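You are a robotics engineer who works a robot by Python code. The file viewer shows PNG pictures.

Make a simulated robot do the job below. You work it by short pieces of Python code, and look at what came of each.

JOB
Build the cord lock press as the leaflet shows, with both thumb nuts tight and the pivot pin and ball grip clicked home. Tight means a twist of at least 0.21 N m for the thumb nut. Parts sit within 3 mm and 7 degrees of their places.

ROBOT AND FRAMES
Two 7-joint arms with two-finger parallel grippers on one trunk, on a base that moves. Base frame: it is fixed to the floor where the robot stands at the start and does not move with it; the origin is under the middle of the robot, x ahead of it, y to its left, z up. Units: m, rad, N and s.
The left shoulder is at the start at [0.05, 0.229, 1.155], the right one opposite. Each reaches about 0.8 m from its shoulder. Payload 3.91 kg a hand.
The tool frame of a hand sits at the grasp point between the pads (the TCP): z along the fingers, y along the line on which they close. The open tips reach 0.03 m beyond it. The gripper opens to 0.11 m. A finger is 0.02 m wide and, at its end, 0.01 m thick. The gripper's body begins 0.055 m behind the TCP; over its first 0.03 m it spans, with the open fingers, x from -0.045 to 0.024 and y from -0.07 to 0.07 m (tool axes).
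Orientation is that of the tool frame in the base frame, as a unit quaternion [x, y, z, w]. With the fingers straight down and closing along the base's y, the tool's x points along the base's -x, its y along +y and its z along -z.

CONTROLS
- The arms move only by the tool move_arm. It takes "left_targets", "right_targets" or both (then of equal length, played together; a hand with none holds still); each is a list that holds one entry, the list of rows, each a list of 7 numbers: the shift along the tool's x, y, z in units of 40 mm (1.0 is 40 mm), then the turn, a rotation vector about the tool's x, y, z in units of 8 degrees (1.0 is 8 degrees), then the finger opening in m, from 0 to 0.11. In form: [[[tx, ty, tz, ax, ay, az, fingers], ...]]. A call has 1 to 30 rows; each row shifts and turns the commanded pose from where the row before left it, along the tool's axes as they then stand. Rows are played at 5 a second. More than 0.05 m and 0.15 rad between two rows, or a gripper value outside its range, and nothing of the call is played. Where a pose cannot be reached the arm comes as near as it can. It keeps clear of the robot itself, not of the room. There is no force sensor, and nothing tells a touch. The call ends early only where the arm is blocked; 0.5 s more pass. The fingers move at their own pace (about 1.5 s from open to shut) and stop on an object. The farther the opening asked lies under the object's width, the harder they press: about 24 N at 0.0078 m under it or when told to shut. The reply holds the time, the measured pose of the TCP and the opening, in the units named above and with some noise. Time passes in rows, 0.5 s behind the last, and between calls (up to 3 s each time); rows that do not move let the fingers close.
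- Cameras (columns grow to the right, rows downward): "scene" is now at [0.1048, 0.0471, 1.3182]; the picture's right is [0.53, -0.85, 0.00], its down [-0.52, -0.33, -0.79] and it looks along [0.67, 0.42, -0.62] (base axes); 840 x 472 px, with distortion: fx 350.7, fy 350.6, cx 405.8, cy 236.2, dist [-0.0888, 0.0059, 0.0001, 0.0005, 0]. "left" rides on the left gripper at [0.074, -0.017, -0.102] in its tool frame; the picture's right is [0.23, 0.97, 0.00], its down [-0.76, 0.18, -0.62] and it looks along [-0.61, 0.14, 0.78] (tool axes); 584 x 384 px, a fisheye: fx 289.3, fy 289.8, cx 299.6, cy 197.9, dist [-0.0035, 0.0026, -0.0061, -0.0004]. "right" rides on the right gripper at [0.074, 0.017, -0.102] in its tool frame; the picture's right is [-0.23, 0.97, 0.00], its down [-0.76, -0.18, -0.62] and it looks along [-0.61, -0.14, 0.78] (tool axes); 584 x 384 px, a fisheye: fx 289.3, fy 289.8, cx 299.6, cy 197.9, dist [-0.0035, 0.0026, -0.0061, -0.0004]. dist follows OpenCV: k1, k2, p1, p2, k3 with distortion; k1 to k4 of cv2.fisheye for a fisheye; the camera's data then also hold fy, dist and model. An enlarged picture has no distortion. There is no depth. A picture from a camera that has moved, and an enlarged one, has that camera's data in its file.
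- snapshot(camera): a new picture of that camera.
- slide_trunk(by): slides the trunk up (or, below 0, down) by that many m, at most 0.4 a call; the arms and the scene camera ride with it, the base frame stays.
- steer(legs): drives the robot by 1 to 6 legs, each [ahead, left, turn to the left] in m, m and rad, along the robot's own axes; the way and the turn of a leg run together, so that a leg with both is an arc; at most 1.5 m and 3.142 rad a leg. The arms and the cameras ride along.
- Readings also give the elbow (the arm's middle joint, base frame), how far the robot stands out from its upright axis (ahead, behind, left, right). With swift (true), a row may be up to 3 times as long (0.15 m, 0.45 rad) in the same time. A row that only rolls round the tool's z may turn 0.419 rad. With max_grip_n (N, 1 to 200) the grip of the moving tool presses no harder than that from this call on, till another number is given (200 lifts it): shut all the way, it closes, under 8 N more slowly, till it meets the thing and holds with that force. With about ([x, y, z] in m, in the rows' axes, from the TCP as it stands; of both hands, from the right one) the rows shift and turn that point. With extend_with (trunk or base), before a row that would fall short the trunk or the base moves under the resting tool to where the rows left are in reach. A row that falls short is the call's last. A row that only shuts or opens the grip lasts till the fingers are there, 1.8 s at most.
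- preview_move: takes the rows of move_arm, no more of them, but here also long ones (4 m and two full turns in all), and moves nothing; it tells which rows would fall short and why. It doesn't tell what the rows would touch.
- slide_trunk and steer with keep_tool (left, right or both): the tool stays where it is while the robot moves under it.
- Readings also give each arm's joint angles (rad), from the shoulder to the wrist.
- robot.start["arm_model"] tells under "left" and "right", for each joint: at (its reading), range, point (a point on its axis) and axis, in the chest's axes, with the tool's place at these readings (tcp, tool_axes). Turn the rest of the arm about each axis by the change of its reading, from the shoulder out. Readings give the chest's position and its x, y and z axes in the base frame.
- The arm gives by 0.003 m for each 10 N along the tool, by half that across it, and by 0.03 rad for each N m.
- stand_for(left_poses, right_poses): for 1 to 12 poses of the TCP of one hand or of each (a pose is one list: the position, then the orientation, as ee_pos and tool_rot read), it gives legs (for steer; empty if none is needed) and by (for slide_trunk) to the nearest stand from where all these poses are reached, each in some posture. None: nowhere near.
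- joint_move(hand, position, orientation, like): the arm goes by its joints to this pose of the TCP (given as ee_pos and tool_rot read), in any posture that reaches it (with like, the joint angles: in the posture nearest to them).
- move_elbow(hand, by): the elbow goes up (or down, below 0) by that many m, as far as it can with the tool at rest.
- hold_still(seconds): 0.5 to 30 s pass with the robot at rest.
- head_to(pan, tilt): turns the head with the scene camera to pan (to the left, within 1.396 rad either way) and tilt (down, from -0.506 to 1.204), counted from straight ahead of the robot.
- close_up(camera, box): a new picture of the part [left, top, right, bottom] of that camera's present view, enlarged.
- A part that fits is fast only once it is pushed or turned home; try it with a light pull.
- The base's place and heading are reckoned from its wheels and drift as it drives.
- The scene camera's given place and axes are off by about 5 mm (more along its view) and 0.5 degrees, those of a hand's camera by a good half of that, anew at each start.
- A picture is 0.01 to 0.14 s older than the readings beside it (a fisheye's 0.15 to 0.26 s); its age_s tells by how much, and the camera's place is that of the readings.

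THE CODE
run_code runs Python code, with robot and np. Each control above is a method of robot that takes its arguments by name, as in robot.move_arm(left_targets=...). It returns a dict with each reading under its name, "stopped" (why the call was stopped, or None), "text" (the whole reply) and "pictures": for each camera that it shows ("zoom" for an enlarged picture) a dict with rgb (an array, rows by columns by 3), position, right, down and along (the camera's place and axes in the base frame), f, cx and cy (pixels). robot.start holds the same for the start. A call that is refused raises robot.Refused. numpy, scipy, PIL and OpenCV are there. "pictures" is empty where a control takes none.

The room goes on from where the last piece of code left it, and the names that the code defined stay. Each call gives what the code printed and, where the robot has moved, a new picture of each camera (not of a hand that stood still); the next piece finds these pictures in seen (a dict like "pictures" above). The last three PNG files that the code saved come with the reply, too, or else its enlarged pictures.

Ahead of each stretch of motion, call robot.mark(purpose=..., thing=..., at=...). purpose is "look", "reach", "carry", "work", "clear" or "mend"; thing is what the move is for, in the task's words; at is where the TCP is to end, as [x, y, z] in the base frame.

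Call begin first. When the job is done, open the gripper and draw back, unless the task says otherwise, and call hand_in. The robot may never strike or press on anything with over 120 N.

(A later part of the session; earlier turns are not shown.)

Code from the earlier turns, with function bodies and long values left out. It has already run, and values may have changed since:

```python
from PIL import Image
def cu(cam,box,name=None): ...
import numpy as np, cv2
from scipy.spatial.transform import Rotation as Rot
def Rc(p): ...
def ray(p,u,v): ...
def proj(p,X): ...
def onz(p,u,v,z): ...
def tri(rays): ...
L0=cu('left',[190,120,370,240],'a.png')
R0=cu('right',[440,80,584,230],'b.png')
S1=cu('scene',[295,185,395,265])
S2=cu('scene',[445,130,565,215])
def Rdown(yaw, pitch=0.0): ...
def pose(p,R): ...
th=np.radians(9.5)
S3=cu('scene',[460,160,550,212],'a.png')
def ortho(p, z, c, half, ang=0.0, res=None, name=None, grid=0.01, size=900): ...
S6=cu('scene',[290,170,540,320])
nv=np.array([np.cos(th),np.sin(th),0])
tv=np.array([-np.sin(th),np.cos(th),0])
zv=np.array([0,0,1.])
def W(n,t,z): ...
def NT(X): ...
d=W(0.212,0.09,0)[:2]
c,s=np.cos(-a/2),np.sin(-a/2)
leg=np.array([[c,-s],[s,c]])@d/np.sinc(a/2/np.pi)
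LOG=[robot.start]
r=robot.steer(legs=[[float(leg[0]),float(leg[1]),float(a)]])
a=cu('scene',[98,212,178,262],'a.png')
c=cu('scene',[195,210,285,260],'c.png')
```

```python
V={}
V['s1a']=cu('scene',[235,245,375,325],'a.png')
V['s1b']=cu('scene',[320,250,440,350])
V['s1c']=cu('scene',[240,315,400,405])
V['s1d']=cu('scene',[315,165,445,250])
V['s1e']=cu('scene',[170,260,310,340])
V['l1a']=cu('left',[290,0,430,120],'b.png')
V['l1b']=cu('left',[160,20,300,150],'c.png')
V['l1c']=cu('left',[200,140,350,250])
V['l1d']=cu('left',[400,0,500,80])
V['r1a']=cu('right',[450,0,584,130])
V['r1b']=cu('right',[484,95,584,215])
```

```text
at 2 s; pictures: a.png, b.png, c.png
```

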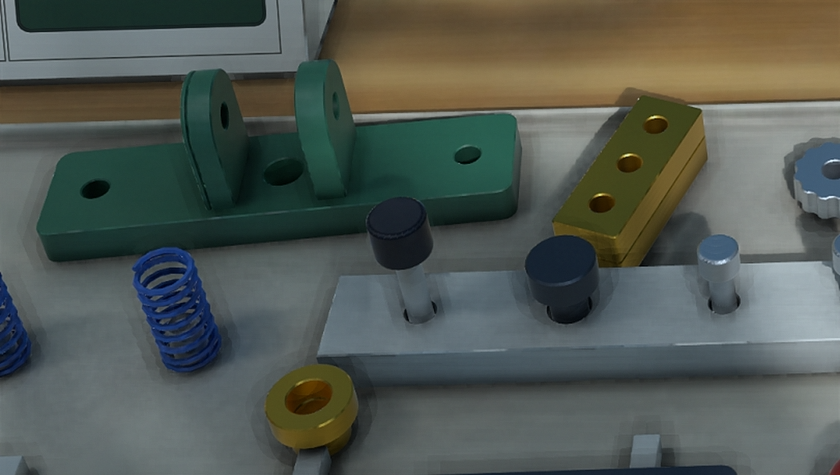

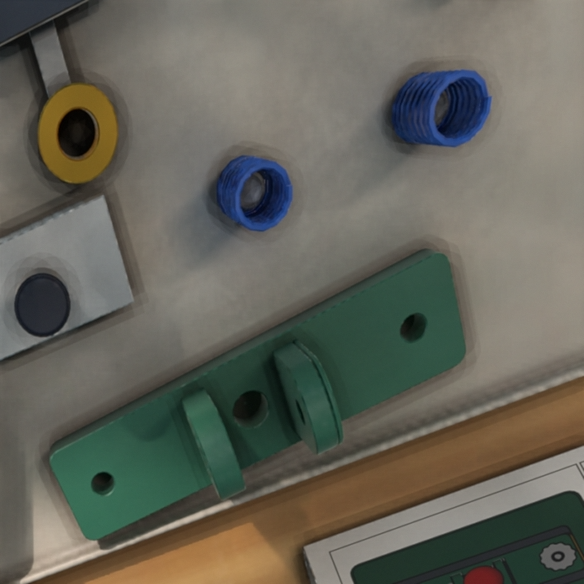

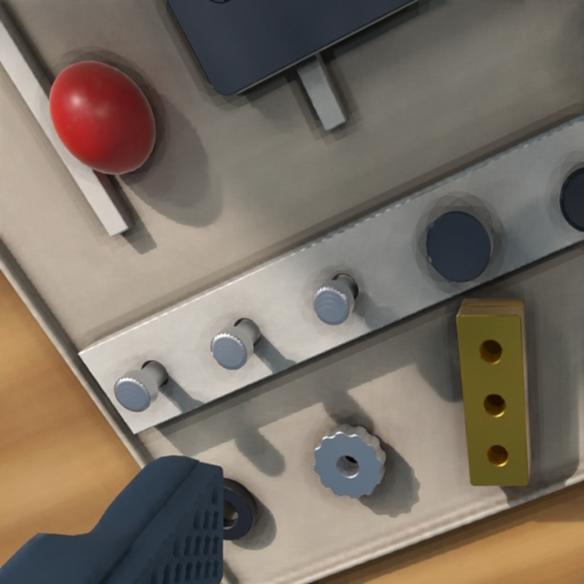

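```python
from scipy import ndimage as ndi
from scipy.optimize import least_squares
def patch(p,X0,half,res,e1=None,e2=None):
    e1=-tv if e1 is None else e1; e2=-nv if e2 is None else e2
    N=int(half/res); a=np.arange(-N,N+1)*res
    X=np.array(X0)+a[None,:,None]*e1+a[:,None,None]*e2
    uv=proj(p,X.reshape(-1,3)).reshape(len(a),len(a),2).astype(np.float32)
    return cv2.remap(p['rgb'],uv[...,0],uv[...,1],cv2.INTER_CUBIC),N,e1,e2
TILES=[]
def fitc(p,X0,r0,dr=0.001,dc=0.002,e1=None,e2=None,label='',arc=None,show=True,sig=0.00018):
    half=r0+dr+dc+0.002; res=half/110
    im,N,e1,e2=patch(p,X0,half,res,e1,e2)
    g=np.sqrt(im.astype(float)+4)
    s=max(sig/res,1)
    gx=np.stack([ndi.gaussian_filter(g[...,k],s,order=(0,1)) for k in range(3)],-1); gy=np.stack([ndi.gaussian_filter(g[...,k],s,order=(1,0)) for k in range(3)],-1)
    A=np.linspace(0,2*np.pi,72,endpoint=False) if arc is None else np.radians(np.linspace(arc[0],arc[1],60))
    ca,sa=np.cos(A),np.sin(A)
    def G(x,y,ca,sa):
        o=0
        for k in range(3):
            o=o+(ndi.map_coordinates(gx[...,k],[y,x],order=1)*ca+ndi.map_coordinates(gy[...,k],[y,x],order=1)*sa)**2
        return np.sqrt(o)
    st=1.5
    cs=np.arange(-dc/res,dc/res+1e-9,st); rs=np.arange((r0-dr)/res,(r0+dr)/res+1e-9,st)
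    CX,CY,RR=np.meshgrid(cs,cs,rs,indexing='ij'); CX,CY,RR=[v.reshape(-1,1) for v in (CX,CY,RR)]
    xi=np.rint(N+CX+RR*ca).astype(int); yi=np.rint(N+CY+RR*sa).astype(int)
    v=np.sqrt(((gx[yi,xi]*ca[None,:,None]+gy[yi,xi]*sa[None,:,None])**2).sum(-1))
    k=np.sqrt(v).sum(1).argmax(); q=np.array([N+CX[k,0],N+CY[k,0],RR[k,0]])
    for w in (max(3,.0004/res),max(2,.0003/res)):
        d=np.arange(-w,w+.01,.25)
        v=G(q[0]+(q[2]+d[None])*ca[:,None],q[1]+(q[2]+d[None])*sa[:,None],ca[:,None],sa[:,None])
        j=v.argmax(1); ok=(j>0)&(j<len(d)-1); rr=q[2]+d[j]
        P=np.c_[q[0]+rr*ca,q[1]+rr*sa][ok]
        if ok.sum()>8: q=least_squares(lambda q:np.hypot(*(P-q[:2]).T)-q[2],q,loss='soft_l1',f_scale=.5).x
    if show:
        t=im.copy()
        for x,y in zip(q[0]+q[2]*ca[::3],q[1]+q[2]*sa[::3]): t[int(round(y)),int(round(x))]=(255,0,255); t[int(round(y)),int(round(x))+1]=(255,0,255)
        cv2.putText(t,label+' %.2f'%(2*q[2]*res*1000),(2,12),0,.45,(255,255,255),1); TILES.append(cv2.resize(t,(221,221)))
    return np.array(X0)+(q[0]-N)*res*e1+(q[1]-N)*res*e2,q[2]*res
def montage(name='a.png',cols=6):
    T=TILES[:]; TILES.clear(); cols=min(cols,len(T))
    while len(T)%cols: T.append(T[0]*0)
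    Image.fromarray(np.vstack([np.hstack(T[i:i+cols]) for i in range(0,len(T),cols)])).save(name)
def sheet(ims,name,cols=2):
    h=max(i.shape[0] for i in ims);w=max(i.shape[1] for i in ims)
    T=[np.pad(i,((0,h-i.shape[0]),(0,w-i.shape[1]),(0,0))) for i in ims]; cols=min(cols,len(T))
    while len(T)%cols: T.append(T[0]*0)
    Image.fromarray(np.vstack([np.hstack(T[i:i+cols]) for i in range(0,len(T),cols)])).save(name)
sheet([V[k]['rgb'] for k in ('s1b','s1c','s1d','s1e')],'a.png')
sheet([V[k]['rgb'] for k in ('l1c','l1d','r1a','r1b')],'b.png')
```

```text
at 2 s; pictures: a.png, b.png
```

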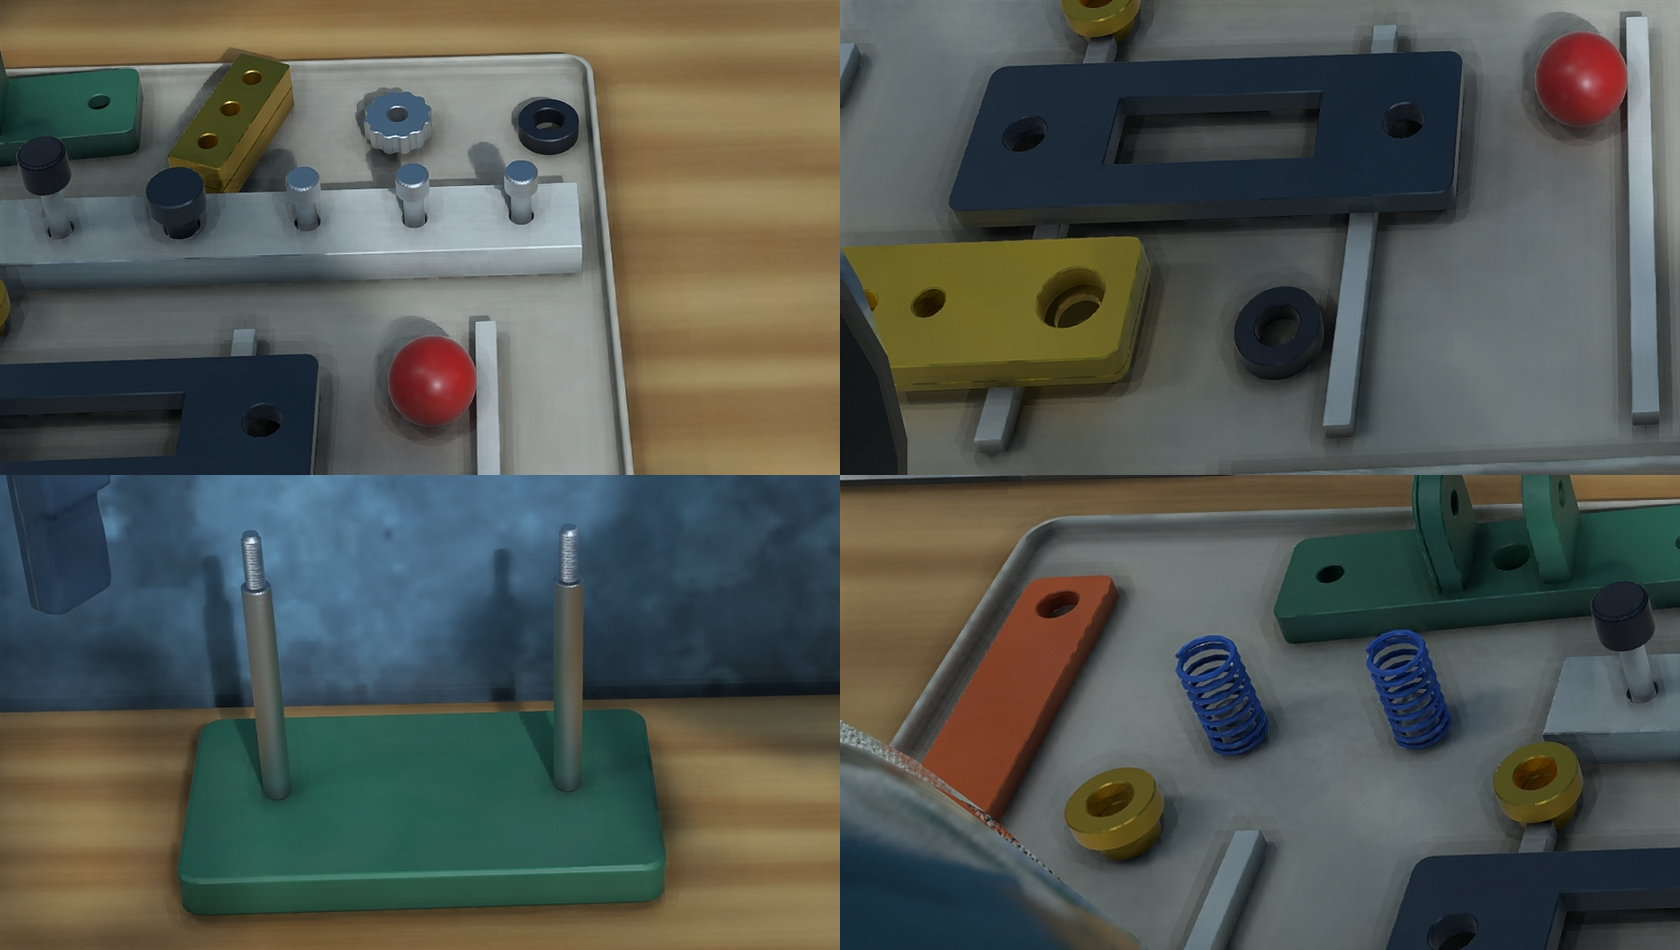

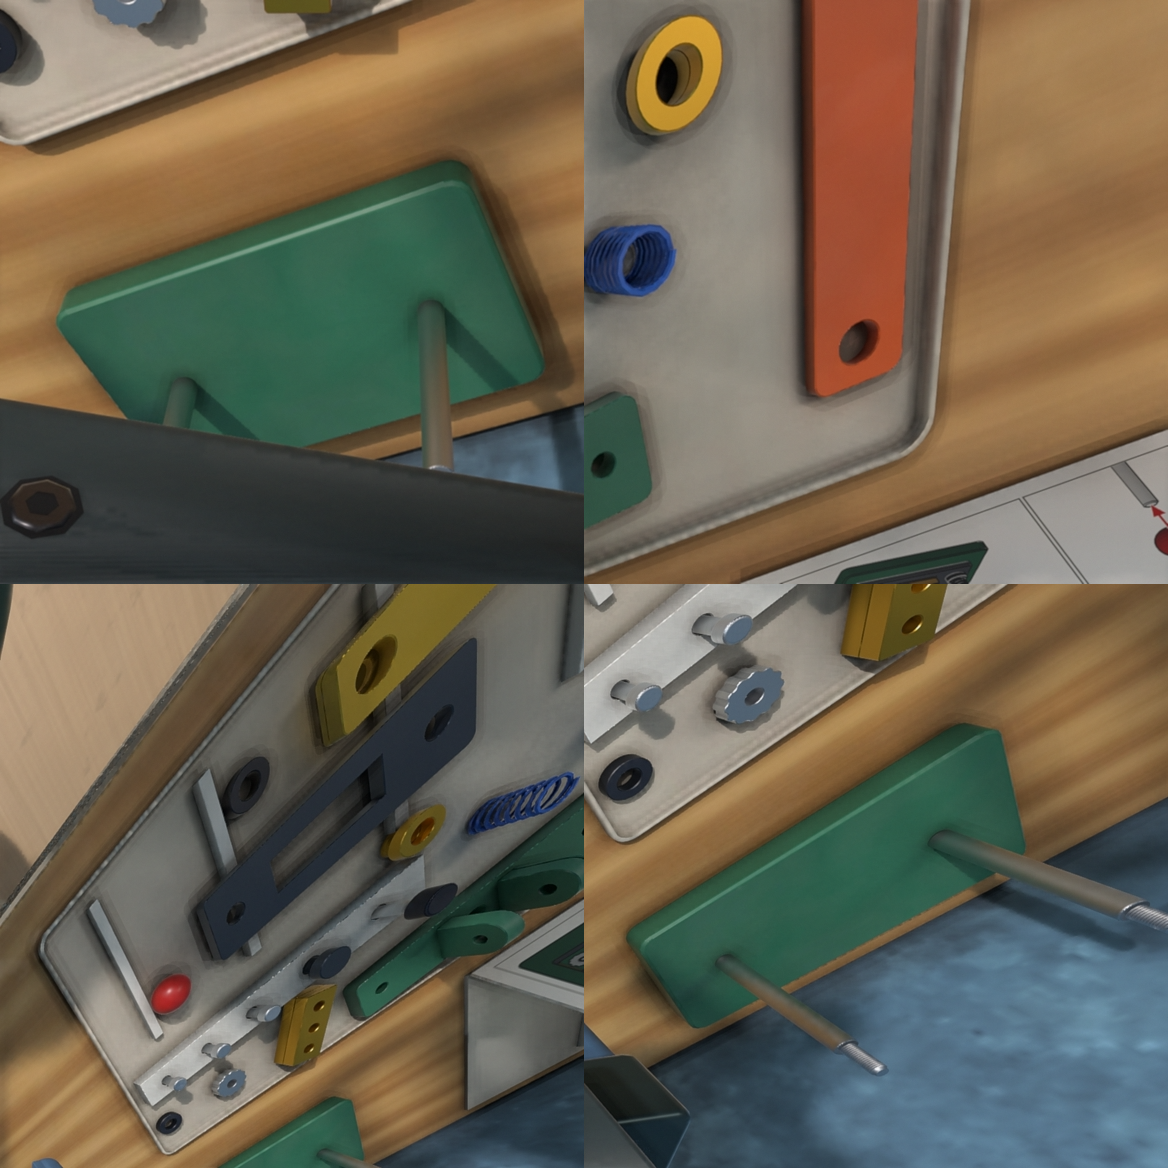

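```python
V['s0a']=S1; V['s0b']=S6; V['l0a']=L0; V['r0a']=R0; V['s0c']=S2
FE={'brL':(.0043,.825),'brR':(.0043,.825),'die1':(.004,.838),'die2':(.004,.838),'die3':(.004,.838),'nut1':(.004,.83),'nut2':(.004,.83),'ring1':(.0065,.82),'ring2':(.0065,.82),
'bu1':(.0065,.833),'bu2':(.0065,.833),'orF':(.0066,.82),'orB':(.0066,.82),'dL':(.0066,.828),'dR':(.0066,.828),'yL':(.01,.835),'yR':(.01,.835),'y1':(.0046,.835),'y2':(.0046,.835),'y3':(.0046,.835),
'pu1':(.0055,.856),'pu2':(.0055,.856),'pu3':(.0055,.856),'plg':(.011,.852),'piv':(.0085,.87)}
raw={'s0a':{'yL':(458,331),'y1':(558,359),'y2':(607,372),'y3':(657,386),'yR':(765,416),'nut1':(497,258),'bu1':(544,164),'orF':(393,188),'orB':(528,47),'dL':(754,306),'brL':(718,73)},
's0b':{'dR':(542,254),'ring1':(463,311),'ring2':(733,178),'nut2':(651,153),'brR':(500,111),'bu2':(420,171),'die1':(551,137),'die2':(566,126),'die3':(580,116)},
'l0a':{'yL':(337,243),'y1':(251,239),'y2':(210,237),'y3':(169,234),'yR':(82,228),'nut1':(358,324),'bu1':(371,409),'bu2':(146,406),'orF':(475,372),'dL':(157,329)},
'r0a':{'yL':(369,201),'y1':(302,222),'y2':(271,232),'y3':(241,242),'yR':(180,262),'nut1':(354,257),'bu1':(349,315),'bu2':(183,367),'orF':(436,260),'orB':(384,375),'dL':(208,312),'ring1':(89,277),'brL':(274,412)},
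's1a':{'brL':(95,188),'brR':(467,154),'die1':(602,203),'die2':(629,163),'die3':(655,124),'bu2':(308,396)},
's1b':{'nut2':(397,114),'ring2':(548,119),'pu1':(302,178),'pu2':(412,174),'pu3':(521,171),'plg':(176,187)},
's1c':{'dL':(185,132),'dR':(562,120),'yR':(229,296),'y3':(88,302),'ring1':(437,324)},
's1e':{'orB':(217,129),'bu1':(270,324)},
'l1a':{'brL':(413,327),'brR':(102,483),'bu2':(78,133)},
'l1b':{'die1':(491,351),'die2':(494,405),'die3':(498,455),'nut2':(347,466),'pu1':(332,305),'pu2':(229,351),'pu3':(132,394),'plg':(457,247)},
'l1d':{'orB':(275,342),'bu1':(92,74)},
'r1a':{'yR':(374,80),'dL':(439,138),'dR':(236,329),'ring1':(250,200),'bu2':(421,247),'brR':(381,404),'die1':(319,422),'die2':(314,444),'die3':(310,465)},
'r1b':{'nut2':(170,111),'ring2':(43,192),'pu3':(64,113),'pu2':(153,45)}}
OBS=[]  # (view, feature, camera-frame direction, apparent radius per distance)
def addobs(k,f,X,r):
    p=V[k]; d=X-p['position']; OBS.append((k,f,Rc(p).T@d/np.linalg.norm(d),r/np.linalg.norm(d)))
for k,fs in raw.items():
    for f,uv in fs.items():
        X,r=fitc(V[k],onz(V[k],*uv,FE[f][1]),FE[f][0],dr=.0007,dc=.0012,label=k+' '+f,sig=.0003); addobs(k,f,X,r)
T=TILES[:]; TILES[:]=T[:42]; montage('a.png',7); TILES[:]=T[42:]; montage('b.png',7)
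```

```text
at 2 s; pictures: a.png, b.png
```

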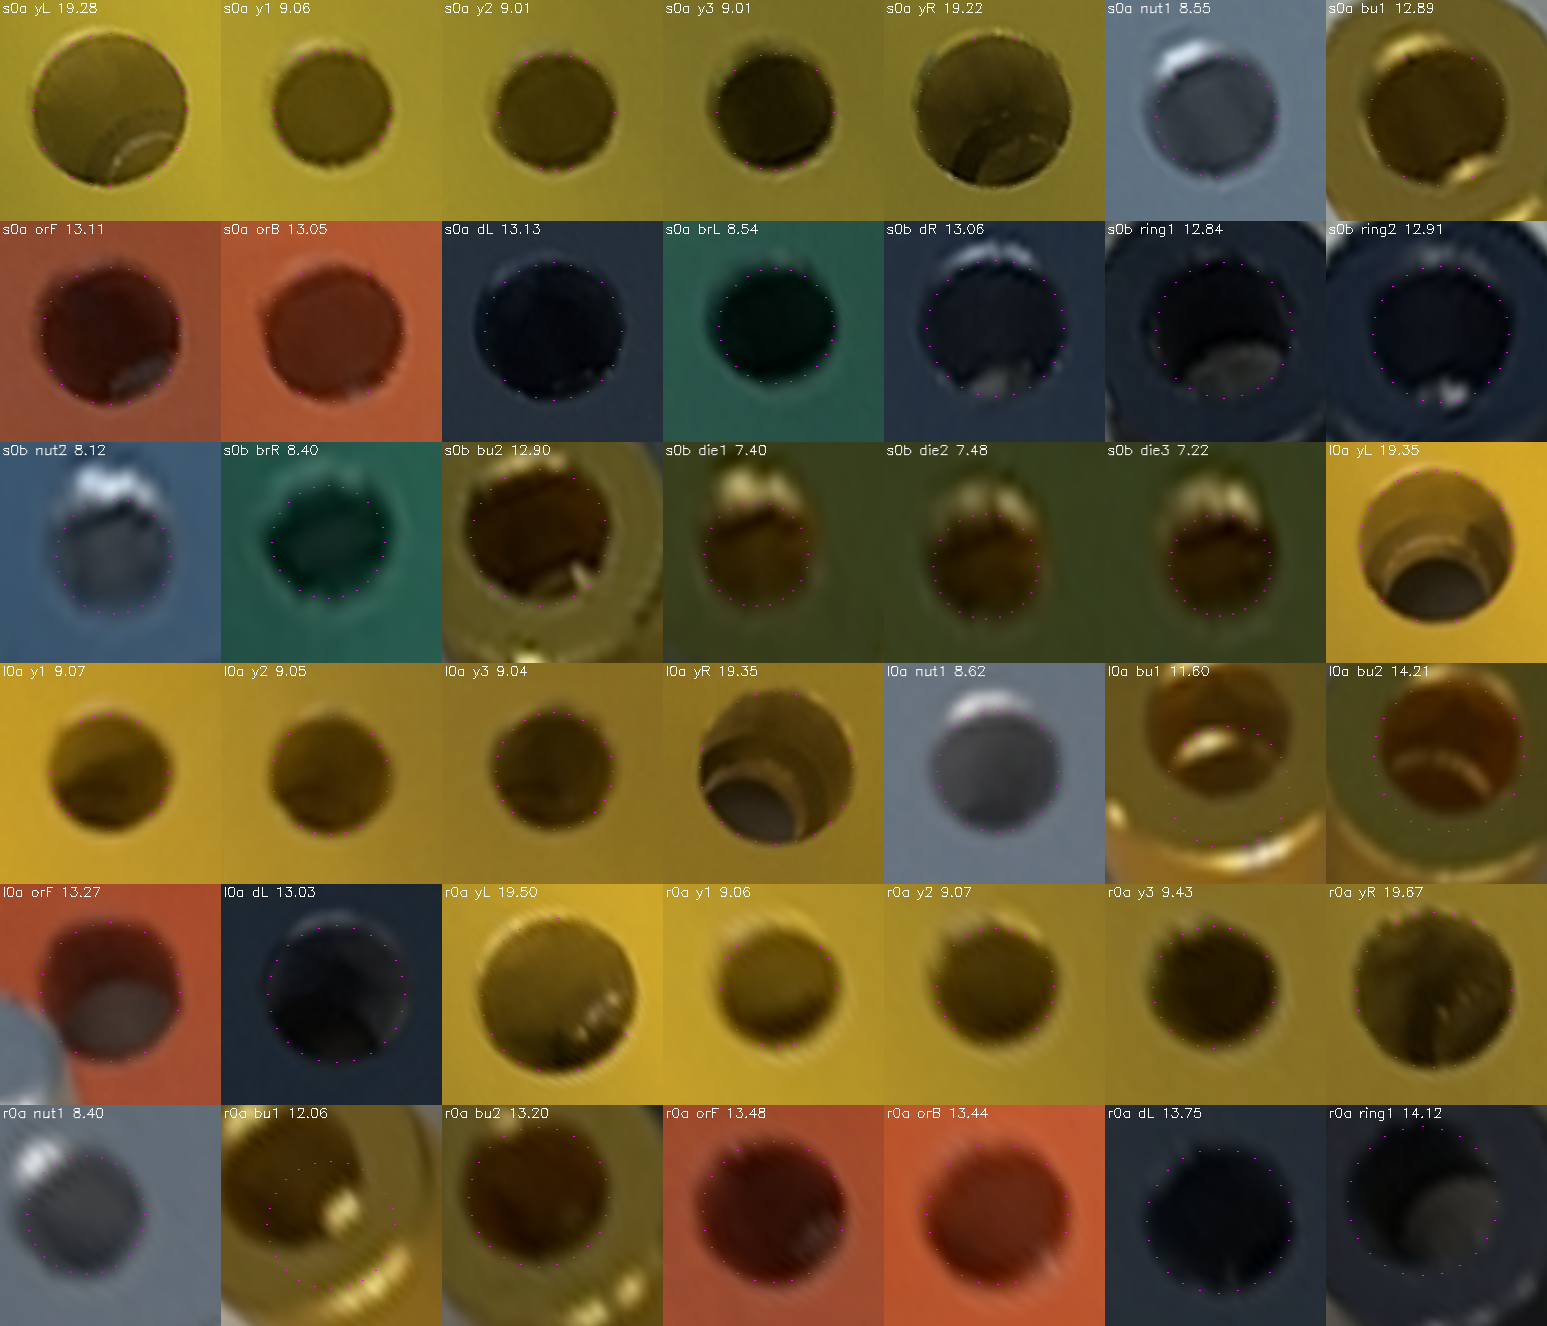

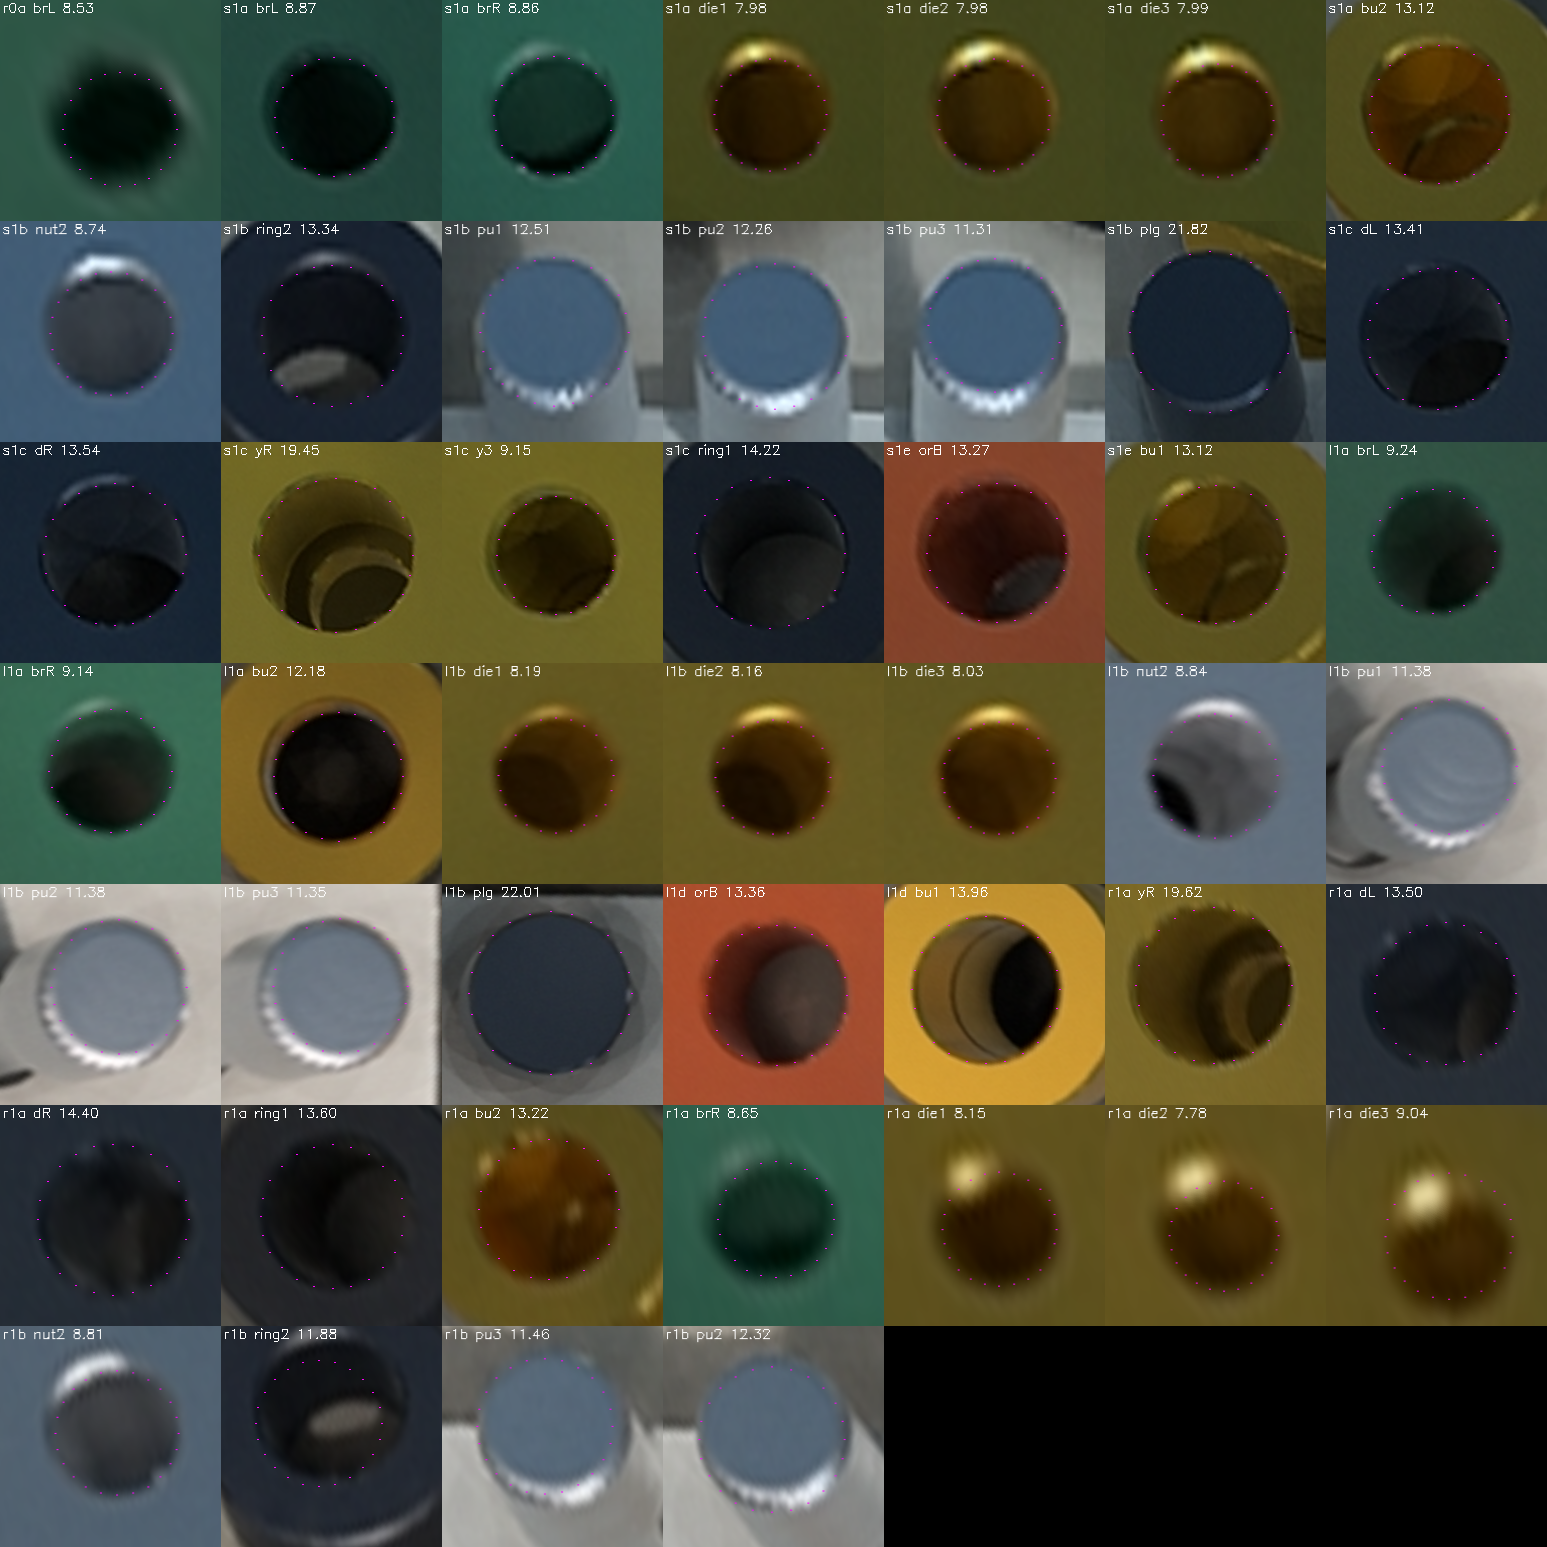

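```python
bad={('l0a','bu1'),('l0a','bu2'),('r0a','bu1'),('r0a','bu2'),('r1b','ring2'),('r1a','die3')}
OBS[:]=[o for o in OBS if (o[0],o[1]) not in bad]
import re
CAM={'s':'scene','l':'left','r':'right'}
def shot(k): m=re.match(r'([slr])(\d+)',k); return m.group(1),int(m.group(2))
MNT={c:np.zeros(6) for c in 'slr'}; PT={}; SH={}; ODO=np.zeros(3)
SAMEZ=[('brL','brR'),('die1','die2'),('die2','die3'),('dL','dR'),('yL','yR'),('yL','y1'),('yL','y2'),('yL','y3'),('orF','orB'),('nut1','nut2'),('ring1','ring2'),('bu1','bu2'),('pu1','pu2'),('pu2','pu3')]
PAIRS=[('brL','brR'),('dL','dR'),('yL','yR'),('orF','orB')]
EXTRA=[]
def campose(p,m,s=None,odo=None):
    R=Rc(p); U,_,Vt=np.linalg.svd(R); R=U@Vt
    o=p['position']+R@m[:3]; R=R@Rot.from_rotvec(m[3:]).as_matrix()
    if s is not None: o=o+s[:3]; R=Rot.from_rotvec(s[3:]).as_matrix()@R
    if odo is not None:
        Q=Rot.from_euler('z',odo[2]).as_matrix(); o=Q@o+np.array([odo[0],odo[1],0]); R=Q@R
    return o,R
def BA(verbose=True):
    global ODO,DD
    fs=sorted({o[1] for o in OBS}); shots=sorted({shot(o[0]) for o in OBS})
    P0={}
    for o in OBS: P0.setdefault(shot(o[0]),V[o[0]])
    for f in fs:
        if f not in PT:
            o=[o for o in OBS if o[1]==f][0]; p=V[o[0]]; d=Rc(p)@o[2]; PT[f]=p['position']+d*(FE[f][1]-p['position'][2])/d[2]
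    x0=np.r_[np.concatenate([MNT[c] for c in 'slr']),ODO,.124,np.concatenate([SH.get(s,np.zeros(6)) for s in shots]),np.concatenate([PT[f] for f in fs])]
    si=np.array([shots.index(shot(o[0])) for o in OBS]); fi=np.array([fs.index(o[1]) for o in OBS]); D=np.array([o[2] for o in OBS])
    def un(x): return x[:18].reshape(3,6),x[18:21],x[21],x[22:22+6*len(shots)].reshape(-1,6),x[22+6*len(shots):].reshape(-1,3)
    def res(x,full=False):
        m,odo,dd,s,X=un(x)
        cp=[campose(P0[k],m['slr'.index(k[0])],s[i],odo if k[1]==0 else None) for i,k in enumerate(shots)]
        o=np.array([c[0] for c in cp])[si];R=np.array([c[1] for c in cp])[si]
        dw=np.einsum('nij,nj->ni',R,D); v=X[fi]-o; e=np.cross(v,dw); dist=np.linalg.norm(v,axis=1)
        if full: return np.linalg.norm(e,axis=1)
        e=e/(0.00015+0.0003*dist)[:,None]; en=np.linalg.norm(e,axis=1,keepdims=True); e=e/np.sqrt(np.sqrt(1+(en/2)**2))
        r=[e.ravel(),m[0]/np.r_[.004,.004,.007,.007,.007,.007],(m[1:]/np.r_[.0025,.0025,.004,.004,.004,.004]).ravel(),odo/.005,(s/np.r_[.0007,.0007,.0007,.0012,.0012,.0012]).ravel(),[(dd-.125)/.01]]
        g=lambda f:X[fs.index(f)]
        r.append([(g(a)[2]-g(b)[2])/.0002 for a,b in SAMEZ if a in fs and b in fs]); r.append([(np.linalg.norm(g(a)-g(b))-dd)/.0001 for a,b in PAIRS if a in fs and b in fs])
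        r.append([(X[i,2]-FE[f][1])/.02 for i,f in enumerate(fs)])
        for fn in EXTRA: r.append(np.ravel(fn(g,m,dd)))
        return np.concatenate(r)
    S_=least_squares(res,x0,x_scale=.001,method='lm')
    m,ODO,DD,s,X=un(S_.x); C=np.sqrt(np.diag(np.linalg.inv(S_.jac.T@S_.jac))); cm,co,cd,cs_,cX=un(C)
    for i,c in enumerate('slr'): MNT[c]=m[i].copy()
    for i,k in enumerate(shots): SH[k]=s[i].copy()
    for i,f in enumerate(fs): PT[f]=X[i].copy()
    e=res(S_.x,True)
    print('cost',S_.cost,'n',len(OBS),'rms mm',np.sqrt((e**2).mean())*1e3,'D',DD,cd,'odo',ODO)
    for i,c in enumerate('slr'): print(c,(m[i]*1e3).round(1),(cm[i]*1e3).round(1))
    print([(OBS[i][0],OBS[i][1],round(e[i]*1e3,1)) for i in np.argsort(-e)[:5]])
    if verbose:
        for k in shots: print(k,(SH[k]*1e3).round(1))
        for i,f in enumerate(fs): print(f,NT(X[i]),(cX[i]*1e3).round(1))
def fix(p,c,s=None,odo=None):
    o,R=campose(p,MNT[c],s,odo); q=dict(p); q.update(position=o,right=R[:,0],down=R[:,1],along=R[:,2]); return q
def FV(k):
    c,i=shot(k); return fix(V[k],c,SH.get((c,i)),ODO if i==0 else None)
BA()
```

```text
cost 15.524137141178658 n 82 rms mm 0.17608345165976583 D 0.1247360589329923 0.0008416446396407921 odo [-0.0029 -0.0004 -0.0021]
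s [-6.1 -0.5  0.2  4.8  2.3 -1.6] [2.1 2.  3.1 2.3 2.7 2.1]
l [-0.5  1.2 -0.1 -0.7 -0.4  1.5] [2.2 1.9 2.4 2.8 2.8 2.6]
r [-1.5 -0.8  4.3  1.6  0.9 -4.1] [2.  1.8 2.5 2.1 2.6 2.5]
[('s1c', 'ring1', np.float64(0.6)), ('r1b', 'pu3', np.float64(0.4)), ('r1b', 'pu2', np.float64(0.4)), ('s0b', 'bu2', np.float64(0.4)), ('s0a', 'brL', np.float64(0.3))]
('l', 0) [ 0.3 -0.   0.1 -0.3 -0.3  0.2]
('l', 1) [-0.2  0.1 -0.1  0.4  0.1 -0.3]
('r', 0) [-0.3  0.1 -0.2 -0.2  0.2  0.2]
('r', 1) [ 0.2 -0.3  0.   0.1 -0.1  0.1]
('s', 0) [-0.1 -0.   0.2 -0.3 -0.  -0.2]
('s', 1) [ 0.1  0.2 -0.1  0.2 -0.3  0.2]
brL [0.836  0.3625 0.8294] [2.7 3.  3. ]
brR [0.8468 0.2382 0.8294] [2.8 2.4 3. ]
bu1 [0.7331 0.3975 0.8345] [2.4 3.  2.9]
bu2 [0.7366 0.2674 0.8345] [2.4 2.4 2.9]
dL [0.6792 0.2789 0.8334] [2.3 2.4 2.9]
dR [0.6783 0.1541 0.8334] [2.2 2.  2.9]
die1 [0.8103 0.1866 0.8394] [2.6 2.2 2.9]
die2 [0.829  0.1793 0.8394] [2.7 2.2 2.9]
die3 [0.8477 0.1719 0.8394] [2.8 2.2 2.9]
nut1 [0.6716 0.3866 0.8305] [2.4 2.9 3. ]
nut2 [0.8319 0.1098 0.8304] [2.7 2.1 3. ]
orB [0.8313 0.4572 0.8238] [2.8 3.5 3.1]
orF [0.7066 0.456  0.8238] [2.5 3.4 3.1]
plg [0.7721 0.1936 0.8532] [2.5 2.2 2.9]
pu1 [0.7722 0.144  0.856 ] [2.5 2.1 2.8]
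pu2 [0.7717 0.1018 0.856 ] [2.5 2.  2.8]
pu3 [0.7717 0.0597 0.8561] [2.5 2.  2.8]
ring1 [0.612  0.1879 0.8247] [2.2 2.1 3. ]
ring2 [0.8312 0.0455 0.8247] [3. 2. 3.]
y1 [0.6174 0.3309 0.8376] [2.3 2.6 2.9]
y2 [0.6173 0.3108 0.8376] [2.3 2.5 2.9]
y3 [0.6173 0.2907 0.8376] [2.2 2.4 2.9]
yL [0.6178 0.3731 0.8376] [2.3 2.8 2.9]
yR [0.617  0.2484 0.8375] [2.2 2.2 2.9]
at 2 s; pictures: none, as the robot has not moved
```

```python
def rd(r,h): return np.array(r[h+'_ee_pos'],float),Rot.from_quat(r[h+'_tool_rot'])
AM=robot.start['arm_model']
def FK(h,q,chest=None,frames=False):
    m=AM[h]; p=np.array(m['tcp']); R=np.array(m['tool_axes']).T
    U,_,Vt=np.linalg.svd(R); R=U@Vt
    pts=np.array(m['point'],float)
    for i in range(6,-1,-1):
        a=np.array(m['axis'][i]); Q=Rot.from_rotvec(a/np.linalg.norm(a)*(q[i]-m['at'][i])).as_matrix(); c=np.array(m['point'][i])
        p=c+Q@(p-c); R=Q@R; pts[i:]=c+(pts[i:]-c)@Q.T
    if chest is not None:
        cp,cR=chest; p=cp+cR@p; R=cR@R; pts=cp+pts@cR.T
    return (p,R,pts) if frames else (p,R)
def chest(r): return np.array(r['chest position'],float),Rot.from_matrix(np.array(r['chest axes']).T).as_matrix()
print(LOG[1]['left_ee_pos'],LOG[1]['left_tool_rot'],LOG[1]['left_joint angles'])
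for i,r in enumerate(LOG):
    for h,k in (('left','l%da'%i),('right','r%da'%i)):
        p,R=rd(r,h); c=V[k]; pf,Rf=FK(h,r[h+'_joint angles'],chest(r))
        print(i,h,'cam in tool(read)',R.inv().apply(c['position']-p),'cam in tool(FK)',Rf.T@(c['position']-pf),(Rot.from_matrix(Rf.T@Rc(c))).as_rotvec(),'read-FK',(p-pf)*1e3)
    cp,cR=chest(r); c=V['s%da'%i]; print(cR.T@(c['position']-cp),Rot.from_matrix(cR.T@Rc(c)).as_rotvec())
```

```text
[0.7442, 0.3573, 1.1075] [0.219, 0.976, -0.001, 0.0] [-0.297, 1.97, 0.436, 1.696, 1.963, -1.632, 0.284]
0 left cam in tool(read) [ 0.0754 -0.0157 -0.1002] cam in tool(FK) [ 0.0748 -0.0159 -0.1011] [-0.5685 -0.452   1.2857] read-FK [ 0.9369 -0.3478  1.0821]
0 right cam in tool(read) [ 0.0715  0.0174 -0.1054] cam in tool(FK) [ 0.0733  0.017  -0.1055] [-0.4767 -0.6043  1.7235] read-FK [-1.7965 -0.4948  0.0417]
[0.1048 0.047  0.1635] [-2.0057  1.1129 -0.5412]
1 left cam in tool(read) [ 0.0747 -0.016  -0.1024] cam in tool(FK) [ 0.0766 -0.0157 -0.103 ] [-0.5677 -0.4527  1.2876] read-FK [-1.5095  0.7456  0.7641]
1 right cam in tool(read) [ 0.0732  0.0169 -0.1045] cam in tool(FK) [ 0.0753  0.0172 -0.1053] [-0.4777 -0.6025  1.7219] read-FK [-1.8885  1.1455  0.7669]
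[0.1035 0.0472 0.1639] [-2.0058  1.1129 -0.5411]
at 2 s; pictures: none, as the robot has not moved
```

```python
s=FV('s1d'); r_=FV('r1b'); l_=FV('l1c')
Rt,e=tri([ray(s,569,52),ray(r_,298,486)]); print('right tip',NT(Rt),e)
print('R sh',NT(tri([ray(s,568.5,109),ray(r_,259,463)])[0]))
print('L sh',NT(tri([ray(s,256,114),ray(r_,544,326)])[0]))
for uv in ((276,316),(567,309)): print(NT(onz(s,*uv,.831)))
print('wall',NT(onz(s,60,235,.811)),NT(onz(s,800,220,.811)))
sc=fix(seen['scene'],'s')
for n_,uv,z in (('tblFR',(608,421),.811),('tblBR',(510,204),.811),('tblF',(300,440),.811),('trayFR',(431,405),.82),('trayBR',(418,263),.82),('upr',(573,250),.811),('upr2',(590,190),1.0)):
    print(n_,NT(onz(sc,*uv,z)))
def Rh(yaw,pitch=0.): return Rdown(th+np.radians(yaw),np.radians(pitch))
CMD={}
for h in ('left','right'):
    ps=[];Rs=[]
    cp,cR=chest(LOG[1])
    p,R=rd(LOG[1],h); ps.append(p);Rs.append(R)
    p,R=rd(LOG[0],h); c0,R0_=chest(LOG[0]); ps.append(cp+cR@R0_.T@(p-c0)); Rs.append(Rot.from_matrix(cR@R0_.T)*R)
    CMD[h]=[np.mean(ps,0),Rot.concatenate(Rs).mean(),0.11]
    print(h,NT(CMD[h][0]),CMD[h][1].as_quat())
def rows_from(h,poses):
    p,R,w=CMD[h]; out=[]
    for p2,R2,w2 in poses:
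        out.append([float(v) for v in np.r_[R.inv().apply(p2-p)/.04,(R.inv()*R2).as_rotvec()/np.radians(8),w2]]); p,R=p2,R2
    return out
def path(h,wps,v=.035,w=.13,n=None,blend=.025,acc=.014,start=None):
    # wps: list of (pos,Rot or None,opening or None); corners are rounded, speed ramps up and down
    P=[start or CMD[h]]
    for q in wps:
        q=list(q)+[None]*(3-len(q)); P.append([np.array(q[0],float) if q[0] is not None else P[-1][0],q[1] if q[1] is not None else P[-1][1],q[2] if q[2] is not None else P[-1][2]])
    L=[max(np.linalg.norm(b[0]-a[0]),(a[1].inv()*b[1]).magnitude()*v/w,1e-6) for a,b in zip(P,P[1:])]; S=np.r_[0,np.cumsum(L)]
    def seg(i,u):
        a,b=P[i],P[i+1]; return a[0]+u*(b[0]-a[0]),a[1]*Rot.from_rotvec(u*(a[1].inv()*b[1]).as_rotvec())
    def at(s):
        i=min(np.searchsorted(S,s,'right')-1,len(L)-1); wd=P[i+1][2]
        for j in range(1,len(L)):
            b=min(blend,L[j-1]/2,L[j]/2)
            if abs(s-S[j])<b:
                u=(s-S[j]+b)/(2*b); A=seg(j-1,1-b*(1-u)/L[j-1]); B=seg(j,b*u/L[j])
                return A[0]+u*(B[0]-A[0]),A[1]*Rot.from_rotvec(u*(A[1].inv()*B[1]).as_rotvec()),wd
        return seg(i,(s-S[i])/L[i])+(wd,)
    N=n or 1
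    while True:
        k=np.arange(N); sp=np.minimum(v,np.minimum(acc*(k+1),acc*(N-k)-acc*.4))
        if n or sp.sum()>=S[-1]: break
        N+=1
    ss=np.cumsum(sp)/sp.sum()*S[-1]
    return [at(min(s,S[-1])) for s in ss]
HIST=[]
def play(left=None,right=None,quiet=False,**kw):
    seqs={h:list(q) for h,q in (('left',left),('right',right)) if q}
    N=max(len(q) for q in seqs.values())
    for q in seqs.values(): q+= [q[-1]]*(N-len(q))
    nc=-(-N//30); step=-(-N//nc)
    for i in range(0,N,step):
        r=robot.move_arm(**{h+'_targets':[rows_from(h,q[i:i+step])] for h,q in seqs.items()},**kw); LOG.append(r)
        for h,q in seqs.items(): CMD[h]=list(q[i:i+step][-1])
        for h in seqs:
            p,R=rd(r,h); HIST.append((h,CMD[h][0],CMD[h][1],p,R))
            if not quiet or r['stopped']: print('t=%.1f'%r['clock'],h,'cmd',NT(CMD[h][0]),'err mm',(NT(p-CMD[h][0])*1e3).round(1),'rot mrad',(NT((R*CMD[h][1].inv()).as_rotvec())*1e3).round(0),'w',r[h+'_width'],'q',r[h+'_joint angles'])
        if r['stopped']: print('STOPPED',r['stopped'],r['text']); raise RuntimeError('stopped')
    return r
def prev(h,wps):
    q=path(h,wps,v=.15,w=.5,acc=.15)
    r=robot.preview_move(**{h+'_targets':[rows_from(h,q[:30])]}); print(r['text']); return r
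def mark(purpose,thing,at): robot.mark(purpose=purpose,thing=thing,at=[round(float(x),4) for x in at])
cp,cR=chest(LOG[1]); print('shoulders',NT(cp+cR@[.05,.229,0]),NT(cp+cR@[.05,-.229,0]))
```

```text
right tip [1.0084 0.0374 0.9585] [np.float64(0.00023449391418669174), np.float64(0.00023449391418643256)]
R sh [1.0155 0.0373 0.9302]
L sh [1.0135 0.1624 0.9316]
[1.0157 0.1635 0.831 ]
[1.0149 0.0375 0.831 ]
wall [1.1158 0.2743 0.811 ] [ 1.1121 -0.0805  0.811 ]
tblFR [ 0.5255 -0.2313  0.811 ]
tblBR [ 1.1054 -0.2485  0.811 ]
tblF [0.5273 0.2096 0.811 ]
trayFR [0.5663 0.0248 0.82  ]
trayBR [0.8728 0.0197 0.82  ]
upr [ 0.9076 -0.34    0.811 ]
upr2 [ 0.8572 -0.2932  1.    ]
left [0.7939 0.2287 1.1077] [ 0.2188  0.9758 -0.0012  0.0003]
right [ 0.5616 -0.1358  1.1365] [ 0.2199  0.9755 -0.0001 -0.0001]
shoulders [0.3856 0.2489 1.1541] [ 0.1237 -0.1268  1.1543]
at 2 s; pictures: none, as the robot has not moved
```

```python
Rb=Rh(0,25); gB=W(1.015,.1627,.905); zb=Rb.apply([0,0,1])
wl=[(gB-.09*zb,Rb,.045),(gB,Rb,.045)]
prev('left',wl)
Robs=Rh(60,55); pobs=W(.526,-.301,1.0)
prev('right',[(pobs,Robs)])
prev('left',wl+[(gB+.02*zv,),(W(1.0,-.04,.925),),(W(.64,-.04,.925),),(W(.64,-.04,.905),)])
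```

```text
left hand would fall short: row 3 (row 3: joint 1, 2 at its end (1 is at the shoulder); short by 0.012 m and 0.0 rad; another posture of the arm reaches the last pose; with extend_with the robot looks for a place from which the rows are in reach)
right hand would fall short: row 3, 4, 5 (row 3: joint 7 at its end (1 is at the shoulder); short by 0.007 m and 0.07 rad; another posture of the arm reaches the last pose; with extend_with the robot looks for a place from which the rows are in reach)
left hand would fall short: row 3, 4, 5, 6, 7 (row 3: joint 1, 2 at its end (1 is at the shoulder); short by 0.04 m and 0.0 rad; another posture of the arm reaches the last pose; with extend_with the robot looks for a place from which the rows are in reach)
at 2 s; pictures: scene
```

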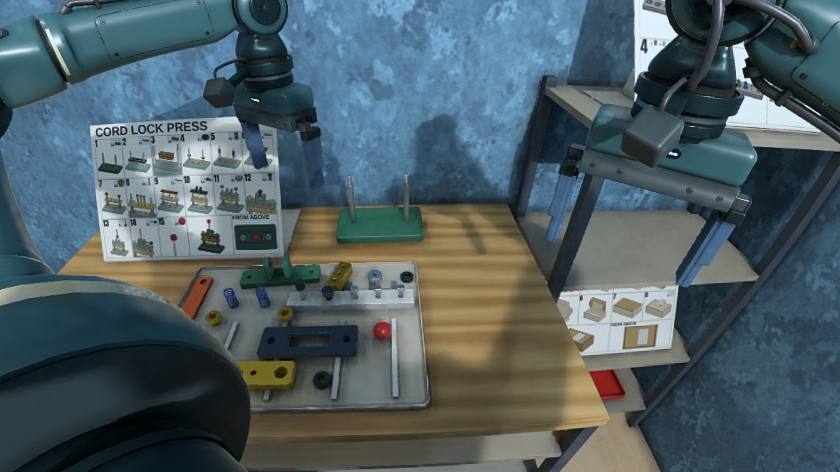

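```python
CH=chest(LOG[1])
def IK(h,p,R,q0,wq=0.002,qn=None):
    lo,hi=np.array(AM[h]['range']).T; Rm=R.as_matrix(); qn=q0 if qn is None else qn
    def f(q):
        pp,RR=FK(h,q,CH); return np.r_[pp-p,.2*Rot.from_matrix(RR@Rm.T).as_rotvec(),wq*(q-qn)]
    s=least_squares(f,np.clip(q0,lo+.031,hi-.031),bounds=(lo+.03,hi-.03))
    return s.x,np.linalg.norm(s.fun[:6])
def elb(h,q): return NT(FK(h,q,CH,True)[2][3])
qL=np.array([1.9,.5,-1.2,1.2,1.5,-1.5,0.])
tests=[('pre',gB-.09*zb,Rb),('base',gB,Rb),('set',W(.64,-.04,.905),Rb),('dark-90',W(.68,.216,.853),Rh(-90)),('dark+90',W(.68,.216,.853),Rh(90)),('asm-90',W(.64,-.103,.87),Rh(-90)),('asm+90',W(.64,-.103,.87),Rh(90)),
('asmR',W(.64,-.166,1.0),Rh(0)),('asmR-90',W(.64,-.166,1.0),Rh(-90)),('ring2',W(.831,.045,.845),Rh(0)),('bridge',W(.84,.3,.85),Rh(-90)),('orange',W(.77,.456,.85),Rh(0)),('yel',W(.617,.31,.85),Rh(-90)),('lever',W(.61,.44,.88),Rh(0)),('ball',W(.64,-.103,1.12),Rh(0))]
for sg in (1,-1):
  for q0 in (np.array([1.9,.5,-1.2*sg,1.2,1.5,-1.5,0.]),):
    print(q0)
    for n_,p,R in tests:
        q,e=IK('left',p,R,q0); print(n_,q.round(2),round(e,4),elb('left',q))
```

```text
[ 1.9  0.5 -1.2  1.2  1.5 -1.5  0. ]
pre [ 1.48  1.05 -1.41  1.25  1.18 -1.33  0.83] 0.0 [0.6739 0.364  1.1416]
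base [ 1.34  0.91 -1.42  0.95  1.19 -1.12  0.72] 0.0 [0.6837 0.3248 1.1106]
set [ 1.16  0.59 -1.39  2.07  0.84 -1.86  1.96] 0.0001 [0.6783 0.2351 1.0508]
dark-90 [ 1.34  1.53 -1.75  2.18  1.32 -1.25 -0.26] 0.0 [0.5881 0.4842 1.143 ]
dark+90 [ 1.32  1.53 -1.73  2.18  1.32 -1.25  2.88] 0.0001 [0.5881 0.4843 1.1428]
asm-90 [ 1.38  0.48 -1.61  1.65  1.39 -1.46  0.22] 0.0 [0.6857 0.1918 1.098 ]
asm+90 [ 0.74  0.24 -0.73  1.64  0.71 -1.98  2.97] 0.0142 [0.597  0.1755 0.9386]
asmR [ 1.59  0.29 -1.49  1.42  1.58 -1.66  1.75] 0.0 [0.6731 0.1316 1.1624]
asmR-90 [ 1.59  0.29 -1.48  1.42  1.58 -1.66  0.18] 0.0 [0.6731 0.1316 1.1618]
ring2 [ 1.28  0.83 -1.49  1.33  1.41 -1.39  1.12] 0.0 [0.6852 0.3019 1.0914]
bridge [ 1.34  1.44 -1.67  1.51  1.56 -1.24 -0.88] 0.0 [0.6084 0.4648 1.1378]
orange [ 1.46  1.85 -1.86  1.61  1.59 -1.17  0.36] 0.0 [0.5043 0.536  1.1557]
yel [ 1.3   1.93 -1.85  2.38  1.23 -1.13 -0.45] 0.0001 [0.4825 0.5434 1.1734]
lever [ 1.5   2.36 -1.87  2.22  1.4  -1.27  0.49] 0.0001 [0.3491 0.5573 1.1625]
ball [ 1.89  0.45 -1.51  1.56  1.86 -1.77  1.76] 0.0 [0.6763 0.1884 1.2452]
[ 1.9  0.5  1.2  1.2  1.5 -1.5  0. ]
pre [ 0.89  0.55  0.01  1.25  0.23 -1.77  0.33] 0.0 [0.657  0.2561 1.0031]
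base [ 0.9   0.48  0.06  0.95  0.14 -1.48  0.26] 0.0 [0.6541 0.2366 0.9983]
set [ 0.98  0.55 -1.2   2.07  0.71 -1.98  1.84] 0.0001 [0.6594 0.2352 1.008 ]
dark-90 [-0.14  0.83  0.15  2.18  0.92 -1.94 -0.59] 0.0001 [0.5089 0.4431 0.9453]
dark+90 [ 2.67  0.7   2.54  2.3   2.83 -0.03  1.61] 0.0673 [0.6025 0.3523 1.351 ]
asm-90 [ 0.8   0.28 -0.83  1.65  0.8  -1.98 -0.05] 0.0 [0.6123 0.1771 0.9542]
asm+90 [ 1.17  0.46 -1.34  1.65  1.21 -1.64 -2.97] 0.0002 [0.6718 0.1956 1.0456]
asmR [ 1.29  0.19 -1.04  1.42  1.2  -1.98  1.69] 0.0001 [0.6542 0.1127 1.078 ]
asmR-90 [ 1.29  0.19 -1.04  1.42  1.2  -1.98  0.12] 0.0 [0.6543 0.1128 1.078 ]
ring2 [ 0.67  0.31 -0.12  1.33  0.35 -1.98  0.65] 0.0 [0.6017 0.2114 0.9341]
bridge [ 0.19  0.92  0.13  1.51  0.88 -1.83 -1.09] 0.0 [0.5724 0.4207 0.975 ]
orange [-0.19  0.74  0.84  1.61  0.68 -1.98  0.  ] 0.0 [0.4882 0.4445 0.9356]
yel [-0.58  0.57  0.66  2.38  0.86 -1.98 -0.92] 0.0001 [0.3842 0.4676 0.9334]
lever [-0.78  0.5   1.14  2.22  1.02 -1.98  0.23] 0.0001 [0.3336 0.4866 0.961 ]
ball [ 1.67  0.4  -1.2   1.56  1.66 -1.98  1.8 ] 0.0001 [0.6837 0.1691 1.1896]
at 2 s; pictures: none, as the robot has not moved
```

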